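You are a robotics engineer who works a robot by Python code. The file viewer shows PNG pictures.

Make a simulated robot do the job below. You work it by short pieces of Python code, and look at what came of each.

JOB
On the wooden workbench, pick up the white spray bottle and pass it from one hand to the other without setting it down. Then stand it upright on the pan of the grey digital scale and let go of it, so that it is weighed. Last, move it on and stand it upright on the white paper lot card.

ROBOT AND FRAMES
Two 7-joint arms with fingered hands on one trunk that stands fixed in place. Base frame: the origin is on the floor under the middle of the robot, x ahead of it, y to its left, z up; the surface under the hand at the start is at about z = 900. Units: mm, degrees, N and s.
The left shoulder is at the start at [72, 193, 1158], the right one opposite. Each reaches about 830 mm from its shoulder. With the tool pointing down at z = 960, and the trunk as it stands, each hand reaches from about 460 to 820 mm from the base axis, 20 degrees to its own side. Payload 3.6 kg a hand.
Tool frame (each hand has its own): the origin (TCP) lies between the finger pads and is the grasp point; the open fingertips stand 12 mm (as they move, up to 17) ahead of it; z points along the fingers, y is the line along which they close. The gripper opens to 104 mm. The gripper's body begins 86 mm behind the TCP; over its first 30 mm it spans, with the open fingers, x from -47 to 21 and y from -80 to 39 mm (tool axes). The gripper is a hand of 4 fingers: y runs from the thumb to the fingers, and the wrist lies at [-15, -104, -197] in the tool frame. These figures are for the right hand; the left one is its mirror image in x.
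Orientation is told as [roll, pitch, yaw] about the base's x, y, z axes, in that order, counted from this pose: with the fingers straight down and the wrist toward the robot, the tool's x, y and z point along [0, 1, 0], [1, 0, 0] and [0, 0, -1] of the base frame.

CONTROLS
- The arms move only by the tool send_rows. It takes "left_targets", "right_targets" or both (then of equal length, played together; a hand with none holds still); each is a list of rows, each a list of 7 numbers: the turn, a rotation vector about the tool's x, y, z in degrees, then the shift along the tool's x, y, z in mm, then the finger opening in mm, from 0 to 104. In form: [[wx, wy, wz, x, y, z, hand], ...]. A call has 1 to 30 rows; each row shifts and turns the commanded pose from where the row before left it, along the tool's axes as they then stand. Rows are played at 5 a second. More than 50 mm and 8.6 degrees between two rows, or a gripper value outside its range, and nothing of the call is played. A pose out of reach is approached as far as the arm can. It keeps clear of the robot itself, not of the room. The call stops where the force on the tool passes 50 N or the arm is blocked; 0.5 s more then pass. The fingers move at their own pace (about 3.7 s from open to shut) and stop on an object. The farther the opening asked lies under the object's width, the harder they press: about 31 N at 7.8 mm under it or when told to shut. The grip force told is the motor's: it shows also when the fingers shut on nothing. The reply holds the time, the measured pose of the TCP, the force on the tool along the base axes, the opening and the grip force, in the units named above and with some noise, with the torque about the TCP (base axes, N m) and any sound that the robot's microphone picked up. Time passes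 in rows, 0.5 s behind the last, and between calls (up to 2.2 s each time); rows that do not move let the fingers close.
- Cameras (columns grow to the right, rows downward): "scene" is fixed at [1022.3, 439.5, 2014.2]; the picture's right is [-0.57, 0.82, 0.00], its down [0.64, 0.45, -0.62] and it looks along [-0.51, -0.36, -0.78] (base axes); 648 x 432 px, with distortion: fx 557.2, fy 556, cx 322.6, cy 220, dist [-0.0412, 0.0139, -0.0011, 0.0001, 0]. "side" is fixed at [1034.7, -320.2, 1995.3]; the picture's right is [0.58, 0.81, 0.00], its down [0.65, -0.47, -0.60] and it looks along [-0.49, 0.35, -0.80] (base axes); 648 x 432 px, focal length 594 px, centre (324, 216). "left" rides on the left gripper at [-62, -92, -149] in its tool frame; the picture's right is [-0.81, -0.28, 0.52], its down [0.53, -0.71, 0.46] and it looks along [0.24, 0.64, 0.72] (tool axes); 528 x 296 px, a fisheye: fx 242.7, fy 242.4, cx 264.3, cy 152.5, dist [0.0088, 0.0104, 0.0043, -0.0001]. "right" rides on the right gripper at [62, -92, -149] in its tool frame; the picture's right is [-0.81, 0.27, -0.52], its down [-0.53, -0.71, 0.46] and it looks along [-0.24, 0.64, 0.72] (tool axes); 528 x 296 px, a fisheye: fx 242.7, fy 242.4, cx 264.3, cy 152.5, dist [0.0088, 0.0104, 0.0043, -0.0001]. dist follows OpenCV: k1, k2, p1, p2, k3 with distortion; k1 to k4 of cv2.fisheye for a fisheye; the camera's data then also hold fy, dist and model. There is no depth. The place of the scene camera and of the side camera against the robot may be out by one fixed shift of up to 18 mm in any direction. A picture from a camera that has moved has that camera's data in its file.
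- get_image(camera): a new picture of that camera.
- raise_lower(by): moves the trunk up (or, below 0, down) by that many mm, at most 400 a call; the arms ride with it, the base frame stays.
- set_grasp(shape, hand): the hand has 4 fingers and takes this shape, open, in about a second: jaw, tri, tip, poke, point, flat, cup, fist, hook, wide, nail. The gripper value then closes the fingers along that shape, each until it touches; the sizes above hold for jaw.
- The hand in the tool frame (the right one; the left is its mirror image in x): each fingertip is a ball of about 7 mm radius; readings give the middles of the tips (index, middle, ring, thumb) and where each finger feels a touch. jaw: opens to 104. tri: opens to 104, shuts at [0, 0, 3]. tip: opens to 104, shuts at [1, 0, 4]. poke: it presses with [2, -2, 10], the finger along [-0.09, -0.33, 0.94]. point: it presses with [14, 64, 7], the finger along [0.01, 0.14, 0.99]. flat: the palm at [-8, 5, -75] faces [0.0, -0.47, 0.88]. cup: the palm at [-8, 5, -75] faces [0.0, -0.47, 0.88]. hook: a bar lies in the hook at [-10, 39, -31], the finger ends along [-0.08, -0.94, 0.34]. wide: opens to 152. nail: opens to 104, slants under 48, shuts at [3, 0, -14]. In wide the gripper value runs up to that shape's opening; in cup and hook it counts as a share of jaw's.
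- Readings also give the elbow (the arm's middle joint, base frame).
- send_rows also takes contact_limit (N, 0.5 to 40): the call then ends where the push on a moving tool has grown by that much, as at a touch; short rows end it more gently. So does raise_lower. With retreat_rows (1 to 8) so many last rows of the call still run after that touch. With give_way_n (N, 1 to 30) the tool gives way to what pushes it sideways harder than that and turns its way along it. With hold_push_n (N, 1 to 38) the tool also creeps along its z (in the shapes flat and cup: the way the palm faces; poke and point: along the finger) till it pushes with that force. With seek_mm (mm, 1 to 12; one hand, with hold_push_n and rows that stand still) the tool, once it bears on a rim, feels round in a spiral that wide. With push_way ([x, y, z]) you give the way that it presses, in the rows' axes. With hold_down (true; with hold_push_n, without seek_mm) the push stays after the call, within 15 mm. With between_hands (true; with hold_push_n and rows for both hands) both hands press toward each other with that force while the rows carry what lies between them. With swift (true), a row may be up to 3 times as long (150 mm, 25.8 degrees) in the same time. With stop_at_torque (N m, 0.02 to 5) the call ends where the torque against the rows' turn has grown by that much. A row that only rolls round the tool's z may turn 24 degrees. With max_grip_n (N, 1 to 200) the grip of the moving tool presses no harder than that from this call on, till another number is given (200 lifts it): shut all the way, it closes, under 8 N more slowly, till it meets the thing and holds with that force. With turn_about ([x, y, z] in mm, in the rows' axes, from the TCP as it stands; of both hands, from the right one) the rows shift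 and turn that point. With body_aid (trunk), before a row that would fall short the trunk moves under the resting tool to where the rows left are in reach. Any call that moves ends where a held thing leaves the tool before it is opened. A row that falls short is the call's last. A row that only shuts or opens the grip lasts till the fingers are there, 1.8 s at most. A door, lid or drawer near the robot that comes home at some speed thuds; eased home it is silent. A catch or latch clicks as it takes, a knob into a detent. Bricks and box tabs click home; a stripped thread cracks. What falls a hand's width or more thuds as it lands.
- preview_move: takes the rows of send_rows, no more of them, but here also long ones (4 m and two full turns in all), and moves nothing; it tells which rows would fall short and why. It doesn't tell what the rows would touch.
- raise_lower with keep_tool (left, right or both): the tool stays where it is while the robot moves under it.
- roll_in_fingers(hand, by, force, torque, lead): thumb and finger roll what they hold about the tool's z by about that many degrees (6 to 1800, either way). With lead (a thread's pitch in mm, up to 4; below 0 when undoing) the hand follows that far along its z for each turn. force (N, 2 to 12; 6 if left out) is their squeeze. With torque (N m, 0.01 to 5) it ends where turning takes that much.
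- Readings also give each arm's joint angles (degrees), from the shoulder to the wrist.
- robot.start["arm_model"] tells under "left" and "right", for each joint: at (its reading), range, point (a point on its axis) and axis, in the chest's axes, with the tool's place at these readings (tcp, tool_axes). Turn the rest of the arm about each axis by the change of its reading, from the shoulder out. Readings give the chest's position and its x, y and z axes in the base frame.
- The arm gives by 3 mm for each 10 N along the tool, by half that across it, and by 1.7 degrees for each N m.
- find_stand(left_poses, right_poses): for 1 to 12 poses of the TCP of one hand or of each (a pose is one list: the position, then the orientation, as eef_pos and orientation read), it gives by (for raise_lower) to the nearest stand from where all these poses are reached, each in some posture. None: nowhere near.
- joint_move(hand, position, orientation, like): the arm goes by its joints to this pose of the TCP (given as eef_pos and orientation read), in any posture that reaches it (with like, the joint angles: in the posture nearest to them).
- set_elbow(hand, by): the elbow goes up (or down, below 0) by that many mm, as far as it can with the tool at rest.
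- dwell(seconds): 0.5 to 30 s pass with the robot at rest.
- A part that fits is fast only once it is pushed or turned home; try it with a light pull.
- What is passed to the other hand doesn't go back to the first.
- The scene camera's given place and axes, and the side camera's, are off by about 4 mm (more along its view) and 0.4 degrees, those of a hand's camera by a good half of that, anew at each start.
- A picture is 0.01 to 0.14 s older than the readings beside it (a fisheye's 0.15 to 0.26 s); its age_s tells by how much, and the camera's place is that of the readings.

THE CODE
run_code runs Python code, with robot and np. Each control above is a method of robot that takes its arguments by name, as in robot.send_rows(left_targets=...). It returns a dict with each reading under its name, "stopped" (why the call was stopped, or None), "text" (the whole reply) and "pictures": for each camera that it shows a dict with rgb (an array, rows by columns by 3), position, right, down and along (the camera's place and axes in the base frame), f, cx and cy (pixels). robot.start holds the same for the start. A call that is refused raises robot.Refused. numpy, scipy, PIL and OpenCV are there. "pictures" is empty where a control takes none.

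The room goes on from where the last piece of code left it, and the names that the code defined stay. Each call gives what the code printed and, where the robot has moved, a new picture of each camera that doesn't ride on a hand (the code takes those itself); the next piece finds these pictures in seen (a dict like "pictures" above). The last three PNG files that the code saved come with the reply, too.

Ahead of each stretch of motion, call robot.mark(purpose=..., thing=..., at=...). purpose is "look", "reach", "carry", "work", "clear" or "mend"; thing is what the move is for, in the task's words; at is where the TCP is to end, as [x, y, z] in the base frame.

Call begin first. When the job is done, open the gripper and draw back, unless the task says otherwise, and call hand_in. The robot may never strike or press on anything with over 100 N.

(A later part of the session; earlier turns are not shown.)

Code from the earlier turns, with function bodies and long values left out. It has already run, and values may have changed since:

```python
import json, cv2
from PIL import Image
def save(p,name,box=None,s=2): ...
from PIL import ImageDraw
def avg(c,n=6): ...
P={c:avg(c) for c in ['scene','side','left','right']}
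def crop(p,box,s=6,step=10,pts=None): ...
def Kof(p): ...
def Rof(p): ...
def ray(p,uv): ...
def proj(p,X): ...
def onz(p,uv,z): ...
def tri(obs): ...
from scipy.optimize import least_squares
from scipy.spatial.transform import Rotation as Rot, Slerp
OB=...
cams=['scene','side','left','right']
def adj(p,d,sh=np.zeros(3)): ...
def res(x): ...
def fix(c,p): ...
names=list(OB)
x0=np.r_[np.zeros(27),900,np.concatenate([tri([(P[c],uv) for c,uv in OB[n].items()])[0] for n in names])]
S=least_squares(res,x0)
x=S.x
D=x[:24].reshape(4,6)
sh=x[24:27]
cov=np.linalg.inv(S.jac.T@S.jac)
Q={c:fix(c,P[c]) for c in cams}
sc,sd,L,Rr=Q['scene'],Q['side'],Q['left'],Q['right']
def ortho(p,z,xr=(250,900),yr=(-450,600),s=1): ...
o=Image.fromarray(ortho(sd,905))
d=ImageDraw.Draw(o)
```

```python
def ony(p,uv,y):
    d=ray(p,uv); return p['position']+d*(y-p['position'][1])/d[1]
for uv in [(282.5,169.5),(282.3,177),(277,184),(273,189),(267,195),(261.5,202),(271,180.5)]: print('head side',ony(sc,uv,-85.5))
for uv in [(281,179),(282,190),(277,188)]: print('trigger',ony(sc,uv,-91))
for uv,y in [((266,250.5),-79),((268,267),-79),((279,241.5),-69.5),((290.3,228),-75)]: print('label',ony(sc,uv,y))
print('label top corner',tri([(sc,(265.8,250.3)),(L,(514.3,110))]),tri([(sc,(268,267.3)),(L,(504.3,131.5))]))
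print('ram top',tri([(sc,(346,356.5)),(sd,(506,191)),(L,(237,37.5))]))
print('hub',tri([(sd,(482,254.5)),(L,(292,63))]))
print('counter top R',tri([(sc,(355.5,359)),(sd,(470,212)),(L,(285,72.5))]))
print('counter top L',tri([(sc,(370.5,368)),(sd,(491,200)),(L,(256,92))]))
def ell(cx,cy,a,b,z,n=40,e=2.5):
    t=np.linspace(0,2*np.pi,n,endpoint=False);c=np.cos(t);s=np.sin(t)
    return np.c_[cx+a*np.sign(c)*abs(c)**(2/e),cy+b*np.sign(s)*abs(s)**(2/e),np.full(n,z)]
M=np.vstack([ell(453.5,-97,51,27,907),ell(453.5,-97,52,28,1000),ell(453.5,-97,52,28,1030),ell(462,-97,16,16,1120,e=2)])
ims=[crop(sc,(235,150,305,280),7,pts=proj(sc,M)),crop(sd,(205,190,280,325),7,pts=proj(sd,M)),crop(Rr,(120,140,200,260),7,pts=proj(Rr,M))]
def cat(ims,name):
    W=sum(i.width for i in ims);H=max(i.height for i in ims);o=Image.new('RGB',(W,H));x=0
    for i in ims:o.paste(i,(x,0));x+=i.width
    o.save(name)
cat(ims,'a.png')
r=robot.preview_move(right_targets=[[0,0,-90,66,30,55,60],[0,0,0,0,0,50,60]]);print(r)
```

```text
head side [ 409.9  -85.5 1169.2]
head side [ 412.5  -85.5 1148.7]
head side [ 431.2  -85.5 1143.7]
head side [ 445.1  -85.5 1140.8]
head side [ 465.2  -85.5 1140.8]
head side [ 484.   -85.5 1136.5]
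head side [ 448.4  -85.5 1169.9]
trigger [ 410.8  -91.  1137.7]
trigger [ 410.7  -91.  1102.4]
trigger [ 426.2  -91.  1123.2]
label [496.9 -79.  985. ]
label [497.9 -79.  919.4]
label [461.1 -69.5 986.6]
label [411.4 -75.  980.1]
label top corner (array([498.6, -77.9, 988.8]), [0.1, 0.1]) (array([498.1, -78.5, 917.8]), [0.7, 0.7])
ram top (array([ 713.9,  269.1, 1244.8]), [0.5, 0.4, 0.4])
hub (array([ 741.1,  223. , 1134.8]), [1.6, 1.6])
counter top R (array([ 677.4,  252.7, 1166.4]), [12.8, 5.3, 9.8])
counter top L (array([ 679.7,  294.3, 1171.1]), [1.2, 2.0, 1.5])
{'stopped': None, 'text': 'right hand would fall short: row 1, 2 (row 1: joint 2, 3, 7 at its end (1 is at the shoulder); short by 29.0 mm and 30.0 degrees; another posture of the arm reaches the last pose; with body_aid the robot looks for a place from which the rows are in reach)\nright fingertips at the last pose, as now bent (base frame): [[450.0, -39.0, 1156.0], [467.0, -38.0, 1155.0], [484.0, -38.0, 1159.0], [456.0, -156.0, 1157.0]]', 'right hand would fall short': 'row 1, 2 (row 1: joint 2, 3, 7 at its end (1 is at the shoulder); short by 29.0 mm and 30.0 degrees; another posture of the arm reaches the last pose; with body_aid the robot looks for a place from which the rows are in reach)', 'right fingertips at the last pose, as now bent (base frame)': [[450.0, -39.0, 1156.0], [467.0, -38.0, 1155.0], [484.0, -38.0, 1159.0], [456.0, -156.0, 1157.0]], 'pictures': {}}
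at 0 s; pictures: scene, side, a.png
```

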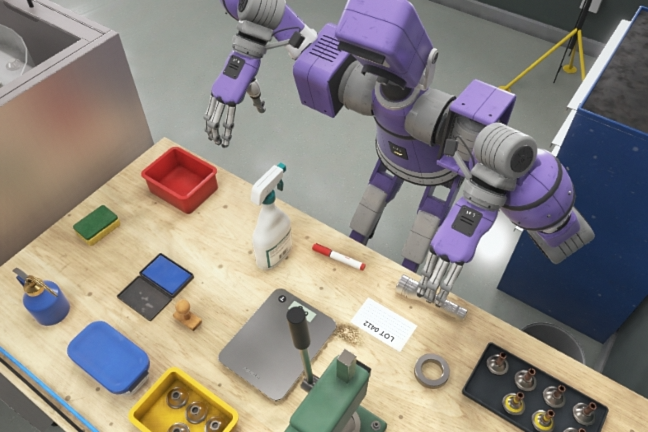

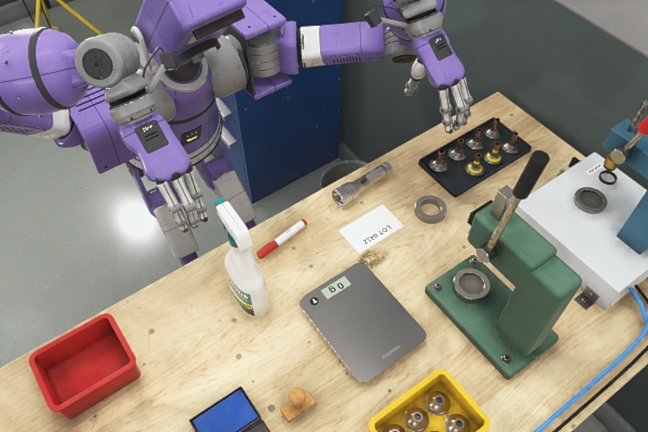

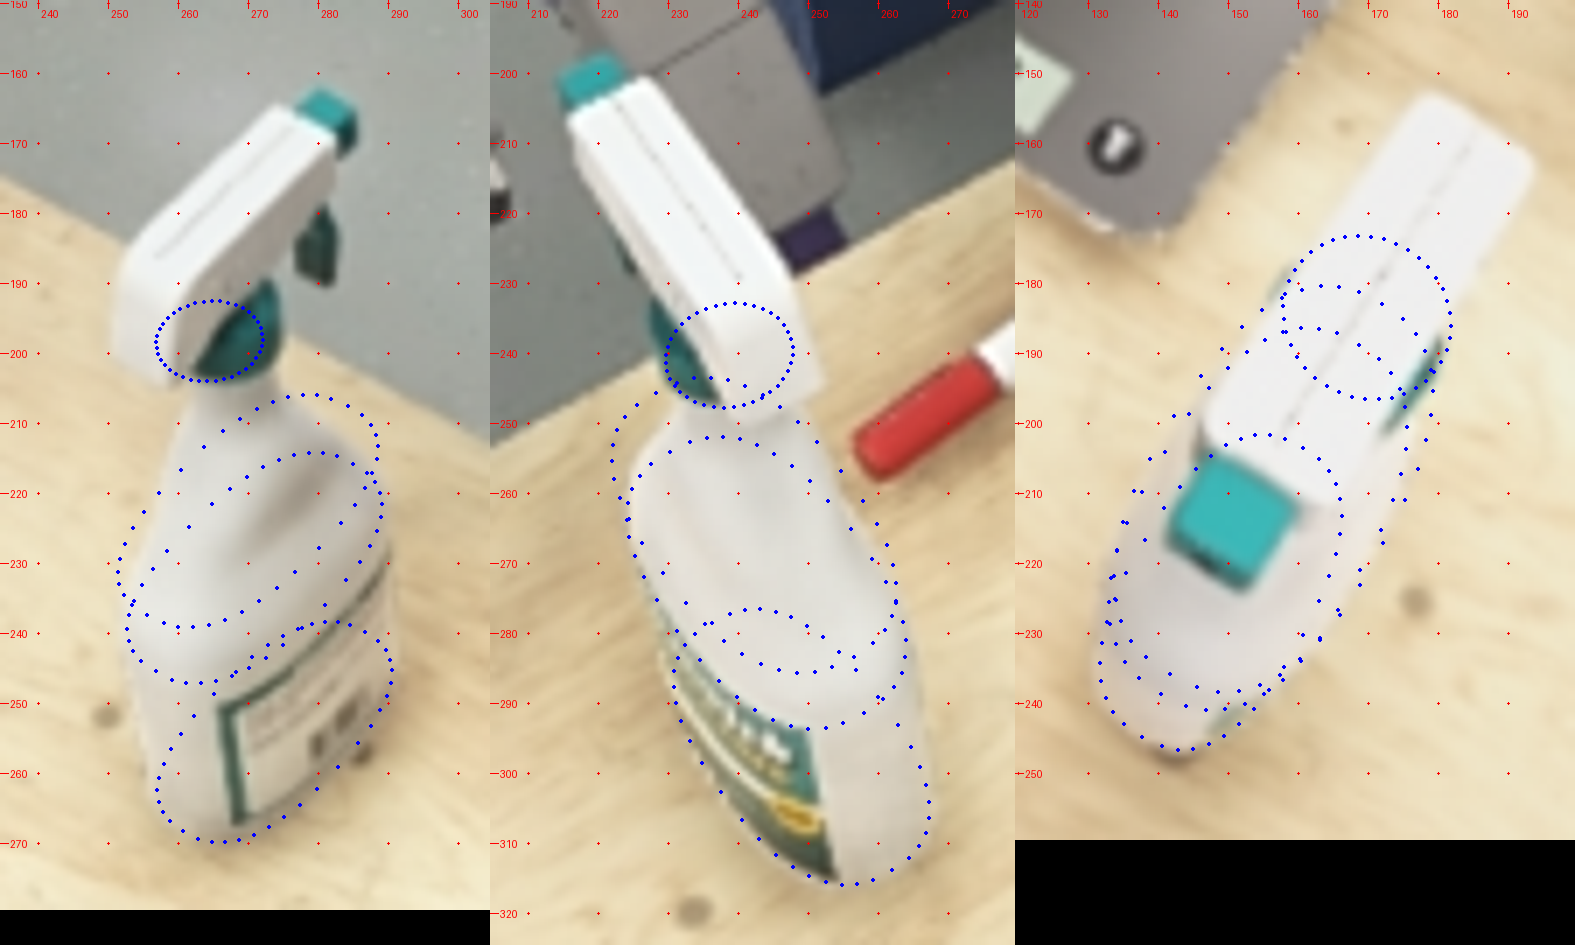

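```python
AM=robot.start['arm_model']; ST=dict(robot.start)
R0=np.array([[0,1,0],[1,0,0],[0,0,-1.]]).T
def Rrpy(o): return Rot.from_euler('xyz',o,degrees=True).as_matrix()@R0
def rpy(R): return Rot.from_matrix(R@R0.T).as_euler('xyz',degrees=True)
def rv(a,deg):
    a=np.array(a,float);a=a/np.linalg.norm(a);t=np.radians(deg)
    K=np.array([[0,-a[2],a[1]],[a[2],0,-a[0]],[-a[1],a[0],0]]);return np.eye(3)+np.sin(t)*K+(1-np.cos(t))*K@K
def Rz(d): return rv([0,0,1],d)
CH=(np.array(ST['chest position']),np.array(ST['chest axes']).T)
def fk(h,q,ch=None,full=False):
    ch=ch or CH; m=AM[h]; R=np.eye(3);t=np.zeros(3);pts=[];axs=[]
    for i in range(7):
        p=np.array(m['point'][i]);a=np.array(m['axis'][i])
        pts.append(ch[0]+ch[1]@(R@p+t));axs.append(ch[1]@R@a)
        Ri=rv(a,q[i]-m['at'][i]); t=t+R@(p-Ri@p); R=R@Ri
    pos=ch[0]+ch[1]@(R@np.array(m['tcp'])+t); Rt=ch[1]@R@np.array(m['tool_axes']).T
    return (pos,Rt,np.array(pts),np.array(axs)) if full else (pos,Rt)
def ik(h,pos,R,q0,ch=None,w=0.02,cen=0.0):
    rg=np.array(AM[h]['range'],float); q0=np.clip(q0,rg[:,0]+.01,rg[:,1]-.01); mid=rg.mean(1);hw=(rg[:,1]-rg[:,0])/2
    def f(q):
        p,Rt=fk(h,q,ch); return np.r_[p-pos,Rot.from_matrix(Rt@R.T).as_rotvec()*200,w*(q-q0),cen*((q-mid)/hw)**5]
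    def J(q):
        p,Rt,pts,axs=fk(h,q,ch,True); k=np.pi/180
        return np.vstack([np.cross(axs,p-pts).T*k,axs.T*200*k,w*np.eye(7),np.diag(cen*5*((q-mid)/hw)**4/hw)])
    s=least_squares(f,q0,J,bounds=(rg[:,0],rg[:,1]),max_nfev=60); return s.x,np.linalg.norm(s.fun[:6])
def margin(h,q):
    rg=np.array(AM[h]['range']); return np.min(np.minimum(q-rg[:,0],rg[:,1]-q))
def allik(h,pos,R,n=25,ch=None):
    rg=np.array(AM[h]['range']); rng=np.random.default_rng(0); out=[]
    for i in range(n):
        q,e=ik(h,pos,R,rng.uniform(rg[:,0],rg[:,1]),ch,w=1e-4,cen=1.)
        if e<1 and not any(np.abs(q-o).max()<10 for o in out): out.append(q)
    return out
for h in ['left','right']: print(fk(h,ST[h+'_joint angles'],full=True)[0],fk(h,ST[h+'_joint angles'],full=True)[2])
def Rright(yaw,tilt): # yaw: turn of the bottle, tilt: fingers lean toward bottle's back (+x at first)
    return Rz(yaw)@rv([0,1,0],-tilt)@Rrpy([0,0,90])
def Rleft(yaw,tilt): # approach heading, tilt down
    a=np.array([np.cos(np.radians(tilt)),0,-np.sin(np.radians(tilt))]);y=np.array([0,1.,0]);return Rz(yaw)@np.c_[np.cross(y,a),y,a]
for tilt in [0,20,40,60]:
    print('tilt',tilt,Rright(0,tilt)[:,2], ik('right',np.array([450,-97,1158]),Rright(0,tilt),np.array(ST['right_joint angles'])))
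    for q in allik('right',np.array([450,-97,1158]),Rright(0,tilt)): print('  ',q,round(margin('right',q)),fk('right',q,full=True)[2][3])
for nm,p,yaw in [('ho',[520,20,1050],-55),('scale',[640,55,1010],-60),('card',[464,216,992],-90)]:
    for tilt in [20,30]:
        print(nm,tilt)
        for q in allik('left',np.array(p),Rleft(yaw,tilt)): print('  ',q,round(margin('left',q)),fk('left',q,full=True)[2][[3,5]].ravel())
```

```text
[ 483.   309.1 1227.1] [[  73.1  124.4 1156.6]
 [  73.1  192.4 1156.6]
 [ 124.8  270.4 1159.2]
 [ 258.7  442.8 1189.1]
 [ 309.6  419.7 1268.1]
 [ 378.6  324.1 1424.4]
 [ 411.7  324.1 1380.5]]
[ 427.1 -163.7 1262.8] [[  73.1 -124.8 1156.6]
 [  73.1 -192.8 1156.6]
 [  89.8 -259.1 1220.6]
 [ 148.4 -396.3 1382.7]
 [ 212.  -335.9 1423.2]
 [ 322.7 -178.6 1460. ]
 [ 355.8 -178.6 1416.1]]
tilt 0 [ 0.  0. -1.] (array([ -66. ,  147. ,  142.1,  109.9,  -78.6,  105.3, -172. ]), np.float64(81.17046525766516))
   [141.9  47.4 -84.6  97.6 -49.7  78.9 145.9] 26 [ 286.  -403.  1249.8]
   [-20.5 134.   70.9  97.6 -36.5  69.9 136. ] 13 [ 259.  -398.  1303.5]
   [123.2  42.9 -58.   97.6 117.4 -91.3 -25.8] 24 [ 316.6 -387.2 1190.3]
   [-33.6 132.4  89.1  97.6 133.4 -76.4 -36.4] 15 [ 279.2 -403.4 1263.4]
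tilt 20 [ 0.3  0.  -0.9] (array([ -41.1,  128.3,  106.7,  130.9,  -89.9,   71. , -172. ]), np.float64(82.70256801344591))
   [137.8  54.4 -75.3 114.  -66.4  70.6 149. ] 23 [ 264.4 -429.9 1229.8]
   [ -6.9 128.5  60.5 114.  -46.   51.6 134.6] 18 [ 210.1 -421.1 1321.9]
   [119.1  48.4 -51.1 114.  104.4 -83.9 -26.3] 30 [ 297.2 -411.  1175.5]
   [  2.1 132.7  48.4 114.  -36.5  46.5 126.9] 14 [ 193.2 -407.3 1350.9]
   [-22.3 125.2  79.9 114.  123.5 -59.7 -37.5] 22 [ 234.6 -431.3 1280.1]
tilt 40 [ 0.6  0.  -0.8] (array([  27.3,  147. ,   15.8,  131. , -164. ,  -14.7, -113.8]), np.float64(9.33814718532221))
   [ 11.8 128.1  41.3 129.8 -61.   28.7 138.8] 14 [ 155.3 -426.6 1348.5]
   [125.2  59.1 -60.5 129.8 -87.   66.8 153.2] 14 [ 252.2 -447.6 1190.9]
   [107.7  50.4 -38.7 129.8  87.5 -80.9 -26.7] 14 [ 286.2 -421.8 1137.5]
   [  2.2 122.9  53.3 129.8 110.5 -36.1 -34.8] 14 [ 173.8 -442.  1317.7]
   [-16.3 118.3  75.1 129.8 102.6 -46.7 -30. ] 14 [ 201.1 -454.  1273.2]
tilt 60 [ 0.9  0.  -0.5] (array([  17.9,  126. ,   32.1,  144. , -126. ,   20.2, -172. ]), np.float64(0.11507185717780362))
   [ -34.9  111.4   91.9  144.  -110.8   47.   162.5] 0 [ 199.1 -472.7 1219.6]
   [  89.7   46.8  -23.9  144.  -112.6   81.8  147.5] 0 [ 280.  -412.2 1071.5]
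   [  23.5  132.5   24.6  144.  -141.9   14.5 -153.5] 0 [ 120.4 -414.6 1372.9]
   [100.4  57.8 -38.  144.   69.1 -69.1 -27.3] 0 [ 252.5 -447.3 1120.9]
   [ 13.5 122.4  37.6 144.   59.2 -24.1   1.3] 0 [ 143.8 -446.6 1326.2]
   [109.   62.4 -48.1 144.   69.5 -62.9 -24.8] 0 [ 237.9 -459.2 1147.5]
   [ 109.9   62.8  -49.2  144.  -110.4   62.3  155.5] 0 [ 236.4 -460.2 1150.1]
   [ -0.8 115.7  54.3 144.   65.6 -33.2  -8.6] 0 [ 165.4 -463.8 1284.1]
ho 20
   [-61.2 133.   77.4 138.3   4.6 -74.1 172. ] 0 [ 306.6  401.4 1149.9  325.3  116.2 1103.3]
   [ 50.3  15.4 -27.3 138.3   1.3 -78.2 100.7] 6 [ 208.1  262.5  882.6  325.2  116.2 1103.3]
   [ 62.8  32.1 -42.2 138.3   2.8 -77.4 122.7] 6 [ 244.2  341.5  940.5  325.3  116.2 1103.3]
   [ 76.2  41.3 -57.  138.4   3.7 -76.6 138.2] 6 [ 268.   379.9  998.3  325.3  116.2 1103.3]
ho 30
   [ 106.4   45.2  -81.6  137.2 -161.3   80.7  -30. ] 3 [ 308.6  393.5 1108.7  332.3  106.2 1135.6]
   [-54.1 135.3  77.7 137.3  20.2 -75.8 164.2] 7 [ 313.8  391.8 1179.8  332.2  106.3 1135.6]
   [ -43.5  137.8   66.5  137.2 -159.5   72.8   -7.4] 4 [ 314.   382.3 1220.8  332.2  106.2 1135.6]
   [ 121.4   45.3  -97.5  137.2 -160.    76.9  -19.1] 4 [ 313.2  393.8 1163.3  332.2  106.2 1135.6]
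   [ 64.7  23.5 -36.4 137.3   8.3 -91.1 108.3] 7 [ 263.4  300.8  932.5  332.2  106.3 1135.5]
   [ 73.3  32.2 -46.1 137.3  12.  -89.  120.4] 7 [ 280.1  340.7  973.9  332.2  106.3 1135.5]
   [ 57.6  12.7 -28.  137.3   3.7 -92.6  94.8] 7 [ 243.1  247.7  899.2  332.2  106.2 1135.5]
   [ 88.2  40.9 -62.3 137.3  15.9 -85.2 135.7] 7 [ 297.4  376.9 1038.9  332.2  106.3 1135.5]
scale 20
   [  55.4   12.7  -14.9  109.8 -159.6   56.7  -99.7] 4 [ 234.8  253.6  895.3  454.4  167.9 1063.3]
   [-63.5 132.5  75.6 109.8   0.2 -40.6 171.8] 0 [ 304.3  403.3 1139.8  454.4  167.8 1063.3]
   [ -40.9  142.1   45.   109.8  -10.2  -42.5 -157.1] 5 [ 323.3  367.5 1226.9  454.4  167.9 1063.3]
   [  61.5   26.9  -28.9  109.8 -160.5   51.1  -80.6] 3 [ 247.7  320.8  930.3  454.4  167.9 1063.3]
   [ 58.9  22.3 -23.9 109.8  20.  -53.   92.8] 34 [ 242.9  299.7  916.   454.4  167.8 1063.3]
   [ 73.3  39.4 -48.  109.8  15.8 -45.8 121.2] 34 [ 265.2  373.6  987.9  454.4  167.8 1063.3]
   [ 54.9  10.5 -13.1 109.8  20.3 -57.6  77.7] 34 [ 233.3  243.   892.1  454.4  167.8 1063.3]
scale 30
   [  66.9   25.9  -30.3  109.7 -158.3   63.5  -85.8] 6 [ 269.7  315.5  945.9  460.5  157.3 1095.6]
   [-55.5 134.8  71.5 109.7  17.4 -43.2 157.9] 11 [ 312.3  394.4 1170.8  460.5  157.3 1095.6]
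   [  79.    38.2  -49.4  109.7 -156.5   56.9  -67.6] 7 [ 283.8  368.  1005.   460.5  157.3 1095.6]
   [ -52.8  135.5   68.   109.7 -163.4   42.5  -19.1] 1 [ 313.7  391.8 1180.6  460.5  157.3 1095.6]
   [ 66.3  25.  -29.3 109.7  21.4 -63.9  93. ] 34 [ 268.8  311.2  942.6  460.4  157.3 1095.5]
   [ 80.7  39.3 -51.9 109.7  23.5 -56.1 114.5] 34 [ 285.4  372.4 1012.5  460.4  157.3 1095.5]
   [ 61.6  14.9 -19.  109.7  18.9 -68.   80.9] 34 [ 260.2  263.6  915.5  460.4  157.3 1095.6]
   [ 91.9  44.3 -66.9 109.7  23.1 -52.  126.3] 34 [ 294.   391.  1056.7  460.4  157.3 1095.5]
card 20
   [100.7  89.  -93.1 114.4  -5.1  23.3 155.9] 16 [ 105.6  503.8 1144.3  359.7  406.5 1045.3]
   [  35.2   25.3   26.   114.4  -92.8   81.8 -147.7] 24 [ 129.3  337.1  884.4  359.7  406.5 1045.3]
   [ 146.9    5.2  140.   114.4  -74.4 -103.4  -85.8] 7 [ 356.7  239.3 1281.6  359.7  406.5 1045.4]
   [ -1.7 105.8  -2.  114.4  38.5  28.4 118.5] 30 [ 141.1  492.8 1214.4  359.6  406.5 1045.3]
   [  30.2   35.3   20.6  114.4  -86.    70.  -147.9] 24 [ 105.7  381.3  908.7  359.7  406.5 1045.3]
   [ 27.5  41.4  17.6 114.4  98.3 -63.1  31.3] 30 [  95.   405.5  927.9  359.6  406.5 1045.3]
   [  -5.1  119.9   -9.   114.4 -118.5  -40.1  -78.7] 27 [ 181.8  465.2 1266.1  359.7  406.5 1045.3]
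   [ 18.2  68.2   5.2 114.4 124.8 -35.8  17.3] 30 [  80.5  483.1 1039.9  359.6  406.5 1045.3]
card 30
   [  34.2   35.3   20.6  118.   -95.    77.1 -144.9] 26 [ 123.1  380.9  911.3  359.7  394.4 1077.6]
   [ 148.7   -2.   135.2  118.   -72.4 -100.4  -87.7] 12 [ 354.6  202.1 1294.   359.7  394.4 1077.6]
   [  5.5 112.8  -7.8 118.1  40.9  22.1 115.2] 26 [ 146.4  481.5 1252.9  359.6  394.4 1077.5]
   [  28.9   47.6   15.2  118.   -87.8   63.3 -144.6] 26 [ 101.1  427.9  951.8  359.7  394.4 1077.6]
   [  23.9   60.6   10.1  118.   -79.2   49.  -146.5] 25 [  88.6  466.9 1006.2  359.7  394.4 1077.6]
   [   2.3  121.7  -11.   118.  -121.2  -29.5  -78.9] 25 [ 170.   460.9 1286.   359.7  394.4 1077.6]
   [ 27.6  50.9  13.9 118.1  94.2 -59.6  35.2] 26 [  96.8  438.9  964.6  359.6  394.3 1077.6]
   [148.9  -1.8 135.4 118.1 107.4 100.2  92.2] 12 [ 354.3  202.9 1294.7  359.6  394.4 1077.6]
   [-10.   90.1  23.4 118.1 142.2 -21.3   4.8] 22 [ 101.7  504.4 1149.5  359.6  394.3 1077.6]
at 0 s; pictures: none, as the robot has not moved
```

```python
CMD={h:(np.array(ST[h+'_eef_pos'],float),Rrpy(ST[h+'_orientation'])) for h in ['left','right']}
OPEN={'left':104.,'right':104.}
def torows(start,poses):
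    p,R=start;rows=[]
    for p2,R2,w in poses:
        rows.append([*map(float,Rot.from_matrix(R.T@R2).as_rotvec(degrees=True)),*map(float,R.T@(np.array(p2)-p)),float(w)]);p,R=np.array(p2,float),R2
    return rows
def pv(**k):
    r=robot.preview_move(**{h+'_targets':torows(CMD[h],ps) for h,ps in k.items()}); return r['text']
def RrA(yaw,tilt,roll=0): return Rz(yaw)@rv([1,0,0],roll)@rv([0,1,0],-tilt)@Rrpy([0,0,-90])
g=np.array([452,-97,1158.])
for tilt in [-20,0,15,30]:
  for roll in [0,10]:
    R=RrA(0,tilt,roll)
    print('A',tilt,roll,R[:,2],ik('right',g,R,np.array(ST['right_joint angles']),w=1e-3,cen=1))
    print('   ',pv(right=[(g+[0,0,50],R,60),(g,R,60)]).split('\n')[0])
for tilt in [20,30,40,50,60]:
    R=Rright(0,tilt);print('B',tilt,pv(right=[(g+[0,0,50],R,60),(g,R,60)]).split('\n')[0])
```

```text
A -20 0 [-0.3  0.  -0.9] (array([-22. , 147. ,  76.1,  99.5, -60.4, 115. , -34.4]), np.float64(85.71346983758868))
    right hand would fall short: row 1, 2 (row 1: joint 2, 6 at its end (1 is at the shoulder); short by 59.0 mm and 58.0 degrees; the last pose is in reach with the trunk moved by 50.0 mm; with body_aid the robot looks for a place from which the rows are in reach)
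A -20 10 [-0.3  0.2 -0.9] (array([-24.6, 147. ,  78.9,  95.6, -58.5, 115. , -36.3]), np.float64(62.083155493609816))
    right hand would fall short: row 1, 2 (row 1: joint 2, 6 at its end (1 is at the shoulder); short by 55.0 mm and 54.0 degrees; another posture of the arm reaches the last pose; with body_aid the robot looks for a place from which the rows are in reach)
A 0 0 [ 0.  0. -1.] (array([-22.5, 147. ,  81.8, 107.1, -70.1, 115. , -22.8]), np.float64(60.85173489865514))
    right hand would fall short: row 1, 2 (row 1: joint 2, 6 at its end (1 is at the shoulder); short by 49.0 mm and 48.0 degrees; another posture of the arm reaches the last pose; with body_aid the robot looks for a place from which the rows are in reach)
A 0 10 [ 0.   0.2 -1. ] (array([-25.6, 147. ,  85.6, 103.4, -68.3, 115. , -22.4]), np.float64(37.125140332349616))
    right hand would fall short: row 1, 2 (row 1: joint 2, 6 at its end (1 is at the shoulder); short by 43.0 mm and 42.0 degrees; another posture of the arm reaches the last pose; with body_aid the robot looks for a place from which the rows are in reach)
A 15 0 [ 0.3  0.  -1. ] (array([-23. , 147. ,  84.9, 114.5, -77.8, 115. , -12.5]), np.float64(47.97307769757125))
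    right hand would fall short: row 1, 2 (row 1: joint 2, 6 at its end (1 is at the shoulder); short by 40.0 mm and 39.0 degrees; another posture of the arm reaches the last pose; with body_aid the robot looks for a place from which the rows are in reach)
A 15 10 [ 0.3  0.2 -1. ] (array([-26.5, 147. ,  89.3, 111.5, -76. , 115. , -10.3]), np.float64(25.245503648767244))
    right hand would fall short: row 1, 2 (row 1: joint 2, 6 at its end (1 is at the shoulder); short by 31.0 mm and 31.0 degrees; another posture of the arm reaches the last pose; with body_aid the robot looks for a place from which the rows are in reach)
A 30 0 [ 0.5  0.  -0.9] (array([-23.3, 147. ,  86.1, 123. , -86. , 115. ,  -1.5]), np.float64(40.96535508450387))
    right hand would fall short: row 1, 2 (row 1: the arm would meet the robot's body; short by 35.0 mm and 37.0 degrees; another posture of the arm reaches the last pose; with body_aid the robot looks for a place from which the rows are in reach)
A 30 10 [ 0.5  0.2 -0.9] (array([-26.1, 147. ,  90. , 120.7, -83.9, 114.3,   2.5]), np.float64(20.14135987669123))
    right hand would fall short: row 1, 2 (row 1: joint 2, 6 at its end (1 is at the shoulder); short by 21.0 mm and 21.0 degrees; another posture of the arm reaches the last pose; with body_aid the robot looks for a place from which the rows are in reach)
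B 20 right hand would fall short: row 1, 2 (row 1: joint 3, 7 at its end (1 is at the shoulder); short by 30.0 mm and 31.0 degrees; another posture of the arm reaches the last pose; with body_aid the robot looks for a place from which the rows are in reach)
B 30 right hand would fall short: row 1, 2 (row 1: joint 7 at its end (1 is at the shoulder); short by 32.0 mm and 34.0 degrees; another posture of the arm reaches the last pose; with body_aid the robot looks for a place from which the rows are in reach)
B 40 right hand would fall short: row 1, 2 (row 1: joint 7 at its end (1 is at the shoulder); short by 31.0 mm and 33.0 degrees; another posture of the arm reaches the last pose; with body_aid the robot looks for a place from which the rows are in reach)
B 50 right hand would fall short: row 1, 2 (row 1: joint 7 at its end (1 is at the shoulder); short by 27.0 mm and 30.0 degrees; another posture of the arm reaches the last pose; with body_aid the robot looks for a place from which the rows are in reach)
B 60 every row is in reach
at 0 s; pictures: scene, side
```

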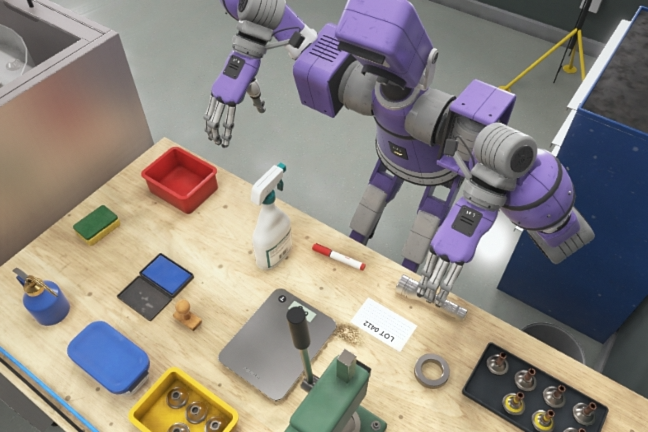

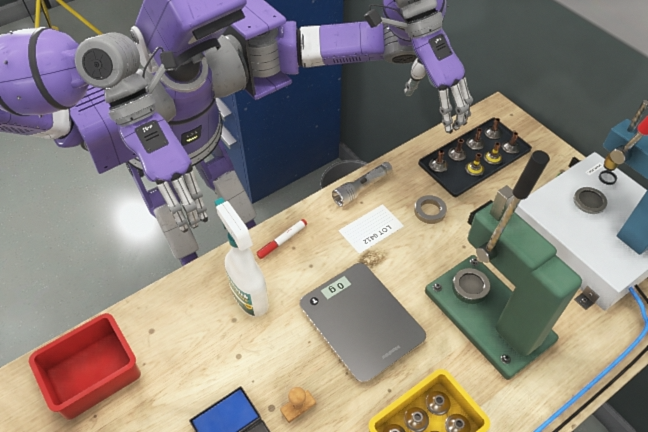

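```python
q0=np.array(ST['right_joint angles'])
HP=np.array([[x,y,z] for x in (-47,24) for y in (-68,74) for z in (-129,11)]+[[62,-92,-149]],float)
def simj(h,qa,qb,n=21):
    ps=[];low=1e9;Rs=[]
    for s in np.linspace(0,1,n):
        p,R=fk(h,qa+(qb-qa)*s);ps.append(p);Rs.append(R);low=min(low,(p+HP@R.T)[:,2].min())
    ps=np.array(ps);line=ps[0]+np.linspace(0,1,n)[:,None]*(ps[-1]-ps[0])
    rot=sum(np.degrees(Rot.from_matrix(a.T@b).magnitude()) for a,b in zip(Rs,Rs[1:]))
    return dict(len=round(np.linalg.norm(np.diff(ps,axis=0),axis=1).sum()),dev=round(np.linalg.norm(ps-line,axis=1).max()),low=round(low),rot=round(rot)),ps
for tilt in [0,15,25,35]:
    R=Rright(0,tilt);pre=g-R[:,2]*75
    for seed in ([-7,130,60,110,-46,52,135],[-22,125,80,114,123,-60,-37],[10,138,40,114,140,-40,-50]):
        q,e=ik('right',pre,R,np.array(seed,float),w=.02,cen=.5)
        print(tilt,q,round(e,1),simj('right',q0,q)[0])
ql=np.array(ST['left_joint angles'])
for xy,yaw in [((560,120),-25),((560,80),-35),((540,40),-50),((500,10),-70),((480,0),-90)]:
    print(xy,yaw,'L',ik('left',np.array([*xy,1060]),Rleft(yaw,25),np.array([88,41,-62,130,16,-70,130.]),cen=.5))
    for tilt in [0,20]:
        for seed in ([-7,130,60,110,-46,52,135],[-22,125,80,114,123,-60,-37]):
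            print('     R',tilt,ik('right',np.array([*xy,1222]),Rright(yaw,tilt),np.array(seed,float),cen=.5))
```

```text
0 [-11.8 140.2  67.6  85.7 -27.6  78.2 133.5] 0.0 {'len': 180, 'dev': 61, 'low': 1185, 'rot': 285}
0 [-23.4 138.1  85.5  85.8 141.4 -83.4 -38.3] 0.0 {'len': 1013, 'dev': 334, 'low': 1219, 'rot': 342}
0 [ -5.8 142.7  57.7  85.7 159.4 -75.8 -51.9] 0.0 {'len': 986, 'dev': 314, 'low': 1210, 'rot': 337}
15 [ -3.3 132.5  65.7 102.9 -35.9  65.  134.9] 0.0 {'len': 176, 'dev': 62, 'low': 1184, 'rot': 280}
15 [-17.7 130.   85.1 102.9 133.3 -71.9 -36.6] 0.0 {'len': 923, 'dev': 315, 'low': 1214, 'rot': 326}
15 [  5.3 136.1  53.4 102.9 152.8 -61.1 -52.3] 0.0 {'len': 892, 'dev': 295, 'low': 1214, 'rot': 321}
25 [  2.  127.6  64.3 113.9 -43.5  56.9 137.7] 0.0 {'len': 175, 'dev': 63, 'low': 1182, 'rot': 276}
25 [-14.5 124.9  85.  113.9 126.3 -65.  -34.1] 0.0 {'len': 864, 'dev': 303, 'low': 1206, 'rot': 316}
25 [ 12.8 132.1  50.  113.9 146.6 -51.4 -50.8] 0.0 {'len': 828, 'dev': 282, 'low': 1206, 'rot': 310}
35 [  6.8 122.9  62.6 124.6 -53.5  49.7 142.7] 0.0 {'len': 177, 'dev': 65, 'low': 1179, 'rot': 273}
35 [-12.2 120.   85.1 124.6 117.4 -59.  -30.2] 0.0 {'len': 806, 'dev': 292, 'low': 1197, 'rot': 305}
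35 [ 20.7 128.8  45.2 124.6 138.4 -41.7 -47.4] 0.0 {'len': 760, 'dev': 269, 'low': 1197, 'rot': 298}
(560, 120) -25 L (array([  84.2,   38.5,  -58.5,  133.7,    0.1, -106.1,  144.5]), np.float64(0.01027099856317687))
     R 0 (array([-32. , 147. ,  86. ,  93. , -59. ,  43.4, 172. ]), np.float64(103.86163006359148))
     R 0 (array([-34. , 147. ,  90. ,  96. , 110.5, -45.2,   3.7]), np.float64(101.76737069377455))
     R 20 (array([-30.5, 147. ,  87.3,  98.4, -76. ,  43.3, 172. ]), np.float64(103.83298520147436))
     R 20 (array([-31.9, 147. ,  90. , 103.2,  91. , -45.5,   7.6]), np.float64(99.8997912731243))
(560, 80) -35 L (array([ 84.9,  38.1, -59.3, 133.5,   3.6, -97.6, 142.3]), np.float64(0.008013873270905438))
     R 0 (array([-26.7, 147. ,  79.7,  89.4, -53.4,  46.2, 172. ]), np.float64(84.82353596563269))
     R 0 (array([-32.2, 147. ,  90. ,  94.3, 107. , -51.7,  12.4]), np.float64(76.10801981157748))
     R 20 (array([-25.8, 147. ,  82.8,  94.7, -70.9,  47.6, 172. ]), np.float64(93.58753247163527))
     R 20 (array([-30. , 147. ,  90. , 102.5,  88.5, -53.5,  15.9]), np.float64(80.99537805774808))
(540, 40) -50 L (array([ 84.6,  41.6, -59.1, 135.9,  10.5, -83.9, 138.3]), np.float64(0.00493754615604433))
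     R 0 (array([-12.3, 147. ,  61.3,  91.4, -38.7,  42.5, 172. ]), np.float64(81.771348895572))
     R 0 (array([-28.7, 147. ,  90. ,  95.9, 101.2, -61.2,  29.2]), np.float64(47.46666285605201))
     R 20 (array([-12.3, 147. ,  67. ,  94.1, -56.8,  46.6, 172. ]), np.float64(103.90884047737579))
     R 20 (array([-26.5, 147. ,  90. , 104.8,  85.7, -65.2,  30.8]), np.float64(65.09809344463116))
(500, 10) -70 L (array([ 85.1,  50. , -59. , 138. ,  23.4, -61.8, 130.2]), np.float64(0.0034906903311982523))
     R 0 (array([  8.2, 147. ,  37.5, 105.2, -19. ,  30.3, 172. ]), np.float64(108.36131607537607))
     R 0 (array([-23.4, 147. ,  90. , 102.7,  95.5, -73.7,  54.4]), np.float64(29.141394389247736))
     R 20 (array([  7.8, 147. ,  43.8, 102.9, -36.7,  38.5, 172. ]), np.float64(141.60211364590862))
     R 20 (array([-21.7, 147. ,  90. , 109.8,  86. , -79.3,  51.2]), np.float64(62.84557008066244))
(480, 0) -90 L (array([ 91.7,  57.3, -64.5, 130.8,  48.6, -35.9, 107.6]), np.float64(0.020419982824664524))
     R 0 (array([ 19.5, 147. ,  24. , 118.5,  -3.6,  15.9, 172. ]), np.float64(147.83240579139067))
     R 0 (array([-20.3, 147. ,  90. , 108. ,  92.7, -83.1,  76.5]), np.float64(37.6837330052258))
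     R 20 (array([ 18.8, 147. ,  29.4, 110.8, -22.5,  30.6, 172. ]), np.float64(189.364037284163))
     R 20 (array([-19.5, 147. ,  90. , 111.8,  88.3, -89.2,  68.7]), np.float64(80.4586705162549))
at 0 s; pictures: none, as the robot has not moved
```

```python
out=[]
for tilt in [0,15]:
  for X in [500,540,580,620]:
    for Y in [-220,-170,-120,-70]:
      for yaw in [-25,-35,-45,-55]:
        qr,er=ik('right',np.array([X,Y,1225]),Rright(yaw,tilt),np.array([-7,135,60,100,-40,62,150.]),w=.003,cen=1.)
        if er>1: continue
        qL,el=ik('left',np.array([X,Y,1060]),Rleft(yaw,25),np.array([80,20,-62,110,10,-70,130.]),w=.01,cen=1.)
        if el>1: continue
        out.append((round(min(margin('right',qr),margin('left',qL)),1),tilt,X,Y,yaw,qr,qL))
out.sort(key=lambda o:-o[0])
for o in out[:45]: print(*o)
```

```text
10.8 0 540 -220 -45 [ -1.3 135.9  45.8  80.5 -38.6  66.1 156.8] [ 87.3 -12.2 -68.9  96.8 -13.7 -98.9 137.8]
10.6 15 540 -220 -45 [  6.4 136.3  41.4  92.4 -50.9  56.8 161.4] [ 87.3 -12.2 -68.9  96.8 -13.7 -98.9 137.8]
10.1 15 580 -220 -45 [ -6.4 136.9  54.4  82.3 -57.3  62.  160.9] [ 91.1 -11.1 -68.3  89.6  -9.7 -92.3 139.5]
9.2 0 540 -170 -35 [-10.8 137.7  60.1  78.6 -41.5  70.  154.8] [  79.   -13.3  -63.2  100.9  -27.  -105.8  131.2]
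9.2 15 540 -170 -35 [ -2.5 136.7  54.5  91.3 -52.2  59.7 158.2] [  79.   -13.3  -63.2  100.9  -27.  -105.8  131.2]
8.8 0 580 -220 -45 [-14.2 138.2  60.2  68.5 -45.9  71.9 156.5] [ 91.1 -11.1 -68.3  89.6  -9.7 -92.3 139.5]
8.6 0 500 -220 -45 [ 10.5 135.   34.7  90.5 -33.5  62.2 156.6] [  82.   -14.4  -69.3  102.9  -19.8 -104.4  134.2]
8.6 15 500 -220 -45 [ 17.6 136.4  31.9 101.2 -46.4  53.5 161.7] [  82.   -14.4  -69.3  102.9  -19.8 -104.4  134.2]
8.4 15 580 -170 -35 [-14.9 138.6  67.4  80.9 -58.9  65.4 156.8] [  85.6  -10.9  -63.9   93.9  -19.3 -101.2  136.5]
8.0 0 500 -170 -45 [  8.4 139.   39.1  93.3 -34.5  58.4 163.4] [  75.9   -8.5  -64.4  113.4  -22.8 -104.6  126.7]
7.5 15 620 -220 -45 [-19.7 139.5  70.2  70.4 -65.3  68.6 158.7] [ 95.  -10.9 -68.4  81.1  -6.  -85.2 141.1]
7.3 0 540 -170 -45 [ -2.8 139.7  49.2  83.3 -40.1  62.7 163.6] [ 80.8  -6.2 -63.3 107.2 -16.9 -99.3 130.2]
6.9 0 500 -120 -35 [ -1.9 140.1  53.4  90.7 -37.4  61.9 161.9] [  64.7  -12.4  -57.9  117.   -39.6 -106.4  116.1]
6.4 0 500 -220 -55 [ 16.4 139.1  26.9  94.5 -33.3  56.  165.6] [ 84.4  -7.3 -69.1 108.5 -10.2 -96.6 133.3]
6.3 0 500 -170 -35 [  1.  135.8  48.4  89.2 -35.4  65.1 155. ] [  71.5  -16.6  -63.4  106.9  -36.3 -108.7  124.9]
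6.3 15 500 -170 -35 [  9.3 136.1  43.9 100.3 -46.6  55.4 158.6] [  71.5  -16.6  -63.4  106.9  -36.3 -108.7  124.9]
6.2 0 540 -220 -55 [  5.8 139.4  35.9  84.9 -37.4  59.3 165.8] [ 87.   -6.1 -67.2 102.   -7.1 -89.9 133.4]
6.2 15 540 -120 -25 [-12.8 138.9  68.6  88.7 -54.2  63.5 154.7] [  71.   -15.5  -57.2  103.7  -41.5 -108.8  124.1]
6.1 0 580 -220 -55 [ -6.3 140.1  48.2  73.8 -43.8  64.4 165.9] [ 89.8  -5.6 -66.   94.5  -4.1 -83.  133.6]
6.0 15 620 -220 -35 [-23.5 139.3  75.4  66.  -61.3  72.  145.8] [ 97.5 -17.  -70.8  73.3  -8.5 -93.2 147.6]
5.9 0 580 -220 -35 [-21.1 138.7  70.3  62.1 -46.7  79.6 146.6] [  93.4  -17.1  -70.6   82.   -12.7 -100.4  145.6]
5.9 15 580 -220 -35 [-12.7 134.5  63.4  78.6 -55.7  66.9 149.2] [  93.4  -17.1  -70.6   82.   -12.7 -100.4  145.6]
5.8 15 580 -170 -25 [-20.1 137.9  74.   76.7 -55.8  69.9 144.7] [  86.8  -17.2  -64.7   85.4  -24.6 -107.9  140.8]
5.7 15 540 -120 -35 [ -6.4 141.3  60.6  91.8 -56.2  59.1 166.2] [  72.1   -8.7  -57.1  110.9  -30.7 -104.2  122.5]
5.3 0 580 -170 -45 [-15.1 141.7  62.8  71.6 -47.8  69.  163.3] [ 85.5  -4.5 -63.1 100.1 -11.8 -93.3 133.1]
5.1 0 580 -170 -35 [-22.  141.9  72.7  65.9 -48.5  76.2 153.2] [  85.6  -10.9  -63.9   93.9  -19.3 -101.2  136.5]
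5.1 15 500 -120 -35 [  5.2 140.8  50.3 100.9 -49.8  53.9 166.9] [  64.7  -12.4  -57.9  117.   -39.6 -106.4  116.1]
5.0 0 540 -120 -25 [-20.2 142.   73.6  75.  -44.5  74.5 152.1] [  71.   -15.5  -57.2  103.7  -41.5 -108.8  124.1]
5.0 0 540 -120 -35 [-13.2 142.   64.4  80.2 -44.1  67.4 161.6] [  72.1   -8.7  -57.1  110.9  -30.7 -104.2  122.5]
4.6 0 540 -220 -35 [ -9.5 134.1  57.1  75.3 -40.   73.7 148.3] [  88.2  -18.4  -70.2   89.2  -18.7 -106.5  142.2]
4.6 15 500 -70 -25 [ -6.2 142.4  65.   97.6 -52.7  57.8 164.1] [  58.7  -14.4  -53.9  119.5  -51.8 -107.5  111.1]
4.6 15 540 -220 -35 [  0.1 132.4  50.   89.1 -49.6  61.9 150.4] [  88.2  -18.4  -70.2   89.2  -18.7 -106.5  142.2]
4.4 0 500 -120 -25 [-10.1 138.4  63.5  86.3 -38.5  69.  153.6] [  63.9  -18.6  -58.8  109.7  -50.3 -110.4  118.4]
4.4 15 500 -120 -25 [ -1.5 137.1  58.1  98.2 -48.3  58.4 155.9] [  63.9  -18.6  -58.8  109.7  -50.3 -110.4  118.4]
4.3 15 580 -120 -25 [-22.3 142.7  77.9  77.8 -59.3  68.5 151.5] [  78.4  -12.5  -57.5   96.8  -32.4 -106.3  130.5]
4.2 0 620 -220 -55 [-20.1 142.8  65.9  60.  -54.   72.1 165.1] [ 92.8  -5.8 -65.2  85.9  -1.5 -75.8 133.5]
3.8 15 620 -170 -35 [-24.9 143.2  78.4  68.5 -64.5  70.6 152.9] [ 90.6  -9.9 -64.5  85.8 -13.9 -95.1 139.9]
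3.6 0 500 -70 -25 [-13.6 143.4  69.   86.4 -41.7  66.7 160.3] [  58.7  -14.4  -53.9  119.5  -51.8 -107.5  111.1]
3.6 15 580 -120 -35 [-18.1 143.4  72.8  81.4 -63.2  65.4 164.2] [  79.3   -5.4  -57.9  103.9  -22.4 -100.6  128.8]
3.4 15 620 -170 -45 [-21.9 143.6  74.5  72.2 -69.4  68.6 166. ] [ 89.2  -4.1 -62.6  91.9  -8.3 -86.6 134.5]
3.3 0 540 -170 -25 [-18.2 137.8  69.7  73.1 -42.1  77.5 145.8] [  79.1  -19.7  -63.4   92.5  -34.6 -111.5  134.2]
3.3 15 540 -170 -25 [ -9.6 134.1  63.5  87.7 -50.7  65.1 147.1] [  79.1  -19.7  -63.4   92.5  -34.6 -111.5  134.2]
3.2 0 620 -220 -45 [-26.  143.8  75.4  53.  -54.5  79.  153.6] [ 95.  -10.9 -68.4  81.1  -6.  -85.2 141.1]
3.2 15 580 -170 -45 [ -9.2 140.9  59.6  83.9 -61.1  61.6 168.8] [ 85.5  -4.5 -63.1 100.1 -11.8 -93.3 133.1]
3.1 15 620 -170 -25 [-27.5 143.9  81.4  63.5 -59.3  74.1 139.8] [  93.3  -15.9  -66.5   76.9  -16.6 -102.3  146. ]
at 0 s; pictures: none, as the robot has not moved
```

```python
def Rr_side(th,yaw=0): return Rz(yaw)@Rrpy([90-th,0,0])
def Rl_top(yaw,tilt): # yaw of bottle; tilt>0: fingers lean to the bottle's back
    return Rz(yaw)@rv([0,1,0],-tilt)@Rrpy([0,0,-90])
for th in [10,20,30,40]:
    R=Rr_side(th);gp=np.array([453.5,-96,995.]);q=q0.copy()
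    print('th',th,R[:,2])
    ps=[gp-R[:,2]*85,gp,gp+[0,0,40],np.array([490,-60,1055.]),np.array([500,-20,1055.])]
    for p in ps:
        q,e=ik('right',p,R,q,w=.005,cen=1.);print('  ',p,q,round(e,1),fk('right',q,full=True)[2][[3,5]].ravel())
    print(pv(right=[(p,R,100) for p in ps]).split('\n')[0])
for tilt in [0,-10,-20]:
    q=ql.copy();print('left tilt',tilt)
    ps=[([490,-50,1280],0),([490,-50,1215],0),([640,55,1215],60),([640,55,1173],60),([640,55,1230],60),([464,216,1200],80),([464,216,1155],80),([464,216,1155],90),([464,216,1230],90)]
    for p,yaw in ps:
        q,e=ik('left',np.array(p,float),Rl_top(yaw,tilt),q,w=.005,cen=1.);print('  ',p,yaw,q,round(e,1),fk('left',q,full=True)[2][[3,5]].ravel())
    print(pv(left=[(p,Rl_top(yaw,tilt),100) for p,yaw in ps]).split('\n')[0])
```

```text
th 10 [ 0.   1.  -0.2]
   [ 453.5 -179.7 1009.8] [  24.9   37.9   15.5  119.   -78.9   56.4 -145. ] 0.0 [  84.  -390.8  914.   349.1 -376.5 1029.2]
   [453.5 -96.  995. ] [  27.3   37.3   -0.4  125.7  -93.9   44.2 -134.9] 0.0 [  95.2 -381.9  907.7  349.1 -292.8 1014.5]
   [ 453.5  -96.  1035. ] [  31.8   44.3   -1.9  129.2  -95.    41.5 -124.7] 0.0 [ 113.3 -410.   934.3  349.1 -292.8 1054.5]
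   [ 490.  -60. 1055.] [  46.5   42.3  -14.1  125.  -104.3   41.3 -114.4] 0.0 [ 171.  -397.4  940.4  385.6 -256.8 1074.5]
   [ 500.  -20. 1055.] [  52.1   37.7  -21.7  124.  -114.5   41.4 -107.1] 0.0 [ 197.8 -375.1  934.4  395.6 -216.8 1074.4]
every row is in reach
th 20 [ 0.   0.9 -0.3]
   [ 453.5 -175.9 1024.1] [  23.9   59.     8.6  123.6  -77.4   42.7 -139.6] 0.0 [  88.  -462.5  997.7  349.1 -366.3 1077.4]
   [453.5 -96.  995. ] [  33.6   53.5  -10.4  129.2 -101.5   36.9 -122.5] 0.0 [ 117.  -440.5  969.7  349.1 -286.5 1048.3]
   [ 453.5  -96.  1035. ] [  39.9   58.8  -11.8  131.7 -101.2   37.  -114. ] 0.0 [ 132.9 -456.7  998.5  349.1 -286.5 1088.3]
   [ 490.  -60. 1055.] [  56.2   50.6  -22.8  126.8 -109.4   43.6 -106.4] 0.0 [ 191.8 -426.7  985.2  385.6 -250.5 1108.3]
   [ 500.  -20. 1055.] [  61.6   43.6  -28.9  125.7 -118.8   46.7 -100.3] 0.0 [ 221.9 -397.6  972.   395.6 -210.5 1108.3]
every row is in reach
th 30 [ 0.   0.9 -0.5]
   [ 453.5 -169.6 1037.5] [ -14.6   91.7   35.8  127.5  -64.5   19.4 -141.2] 0.0 [ 108.2 -504.2 1159.3  349.1 -347.9 1123.1]
   [453.5 -96.  995. ] [ -13.8  123.6   14.2  132.1  -60.7  -19.3 -135.4] 0.0 [ 214.9 -448.8 1268.6  349.1 -274.3 1080.6]
   [ 453.5  -96.  1035. ] [  -3.5  124.6   11.4  133.8  -61.7  -15.2 -128.6] 0.0 [ 194.7 -446.5 1294.7  349.1 -274.3 1120.6]
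   [ 490.  -60. 1055.] [ -10.4  131.8   23.3  128.   -49.3  -14.5 -132.7] 0.0 [ 231.1 -417.7 1307.1  385.6 -238.3 1140.6]
   [ 500.  -20. 1055.] [ -15.8  138.2   30.2  126.5  -33.4  -18.  -144. ] 0.0 [ 261.4 -390.  1311.   395.6 -198.3 1140.6]
every row is in reach
th 40 [ 0.   0.8 -0.6]
   [ 453.5 -161.1 1049.6] [  -8.6   96.2   36.7  130.5  -84.4   27.  -119.7] 0.0 [ 122.6 -501.1 1182.8  349.1 -321.9 1164.9]
   [453.5 -96.  995. ] [ -37.1  107.6   52.7  134.4 -133.1   20.8  -72.8] 0.0 [ 186.5 -483.3 1187.8  349.1 -256.8 1110.3]
   [ 453.5  -96.  1035. ] [ -24.7  108.    48.1  135.2 -119.    22.4  -80.1] 0.0 [ 178.7 -482.9 1210.3  349.1 -256.8 1150.3]
   [ 490.  -60. 1055.] [ -28.7  118.9   55.2  128.5 -120.    22.7  -72.1] 0.0 [ 227.2 -454.3 1234.6  385.6 -220.8 1170.3]
   [ 500.  -20. 1055.] [ -35.6  125.9   63.   126.5 -127.4   27.1  -62.3] 0.0 [ 262.9 -430.4 1232.3  395.6 -180.8 1170.3]
every row is in reach
left tilt 0
   [490, -50, 1280] 0 [142.3   9.6 -61.2  57.  114.5 -97.1 -26.6] 0.0 [ 353.8  219.1 1293.4  505.    54.4 1477.2]
   [490, -50, 1215] 0 [135.9  16.2 -66.2  71.8 115.  -88.3 -24. ] 0.0 [ 363.4  253.9 1257.5  505.    54.3 1412.2]
   [640, 55, 1215] 60 [139.1  19.5 -73.6  58.5  87.3 -83.1  11.6] 0.0 [ 355.2  270.1 1268.8  557.1  120.2 1412.2]
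   [640, 55, 1173] 60 [134.1  22.9 -73.6  66.5  84.6 -80.2  15.2] 0.0 [ 358.8  288.2 1242.7  557.1  120.2 1370.2]
   [640, 55, 1230] 60 [139.9  17.7 -71.4  55.   86.4 -85.2   9.9] 0.0 [ 355.2  260.9 1274.9  557.1  120.2 1427.2]
   [464, 216, 1200] 80 [143.2  60.6 -71.  112.7  91.4 -95.3  43.3] 0.0 [ 230.6  450.8 1238.1  363.8  249.  1397.2]
   [464, 216, 1155] 80 [137.8  64.4 -72.  119.1  87.9 -90.5  45.5] 0.0 [ 221.6  461.7 1216.9  363.8  249.  1352.2]
   [464, 216, 1155] 90 [141.4  62.5 -75.8 120.5  84.8 -94.4  57. ] 0.0 [ 226.7  456.1 1227.7  359.6  231.1 1352.2]
   [464, 216, 1230] 90 [ 150.2   56.4  -74.6  109.1   90.5 -101.1   52.3] 0.0 [ 236.6  436.8 1265.   359.6  231.1 1427.2]
every row is in reach
left tilt -10
   [490, -50, 1280] 0 [ 143.9    5.   -64.3   43.4  121.5 -102.5  -28.6] 0.0 [ 351.7  193.3 1300.1  539.    54.4 1471.6]
   [490, -50, 1215] 0 [136.5  12.7 -68.5  61.1 122.2 -93.  -25.4] 0.0 [ 365.9  234.4 1260.3  539.    54.3 1406.6]
   [640, 55, 1215] 60 [137.9  20.4 -72.4  53.8  94.9 -81.9  10.7] 0.0 [ 356.1  274.9 1263.1  574.1  149.7 1406.6]
   [640, 55, 1173] 60 [132.4  23.9 -71.5  62.2  91.8 -78.7  13.9] 0.0 [ 359.3  293.7 1234.6  574.1  149.7 1364.6]
   [640, 55, 1230] 60 [138.6  18.3 -69.4  50.1  93.1 -84.5   9.3] 0.0 [ 356.8  264.5 1268.7  574.1  149.7 1421.6]
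   [464, 216, 1200] 80 [138.1  64.2 -66.2 110.9  96.1 -90.7  43.7] 0.0 [ 220.3  461.7 1220.3  369.7  282.5 1391.6]
   [464, 216, 1155] 80 [132.   68.2 -66.7 117.1  93.  -85.3  44.8] 0.0 [ 207.7  472.1 1199.7  369.7  282.5 1346.6]
   [464, 216, 1155] 90 [134.6  67.3 -68.9 119.9  88.3 -88.7  57.1] 0.0 [ 210.5  469.7 1206.1  359.6  265.1 1346.6]
   [464, 216, 1230] 90 [144.8  60.6 -68.6 108.9  93.7 -96.6  53.9] 0.0 [ 227.6  451.  1243.2  359.6  265.1 1421.6]
every row is in reach
left tilt -20
   [490, -50, 1280] 0 [ 145.8   -3.2  -66.7   23.   126.2 -111.2  -32.6] 0.1 [ 344.4  148.3 1307.1  571.5   54.4 1460.2]
   [490, -50, 1215] 0 [136.5   8.3 -70.4  49.4 128.6 -99.  -26.2] 0.0 [ 368.2  210.3 1260.6  571.6   54.3 1395.2]
   [640, 55, 1215] 60 [136.2  21.  -70.9  49.3 102.1 -81.2   9.8] 0.0 [ 358.   278.4 1254.9  590.4  177.8 1395.2]
   [640, 55, 1173] 60 [130.1  24.6 -68.9  57.8  98.6 -78.   12.6] 0.0 [ 360.5  297.5 1224.2  590.4  177.8 1353.2]
   [640, 55, 1230] 60 [136.7  18.7 -67.   45.3  99.3 -84.2   8.7] 0.0 [ 359.2  267.  1260.5  590.4  177.8 1410.2]
   [464, 216, 1200] 80 [132.4  67.7 -61.7 109.3 101.3 -85.5  43.8] 0.0 [ 208.3  471.3 1203.2  375.4  314.5 1380.2]
   [464, 216, 1155] 80 [125.6  71.8 -61.9 115.1  98.7 -79.4  43.8] 0.0 [ 192.6  480.8 1184.4  375.4  314.5 1335.2]
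   [464, 216, 1155] 90 [127.   71.9 -62.3 119.4  92.4 -81.8  56.9] 0.0 [ 191.5  480.9 1187.   359.6  297.6 1335.2]
   [464, 216, 1230] 90 [138.3  64.8 -62.3 108.9  97.2 -91.3  55.4] 0.0 [ 216.3  463.6 1221.2  359.6  297.6 1410.2]
every row is in reach
at 0 s; pictures: scene, side
```

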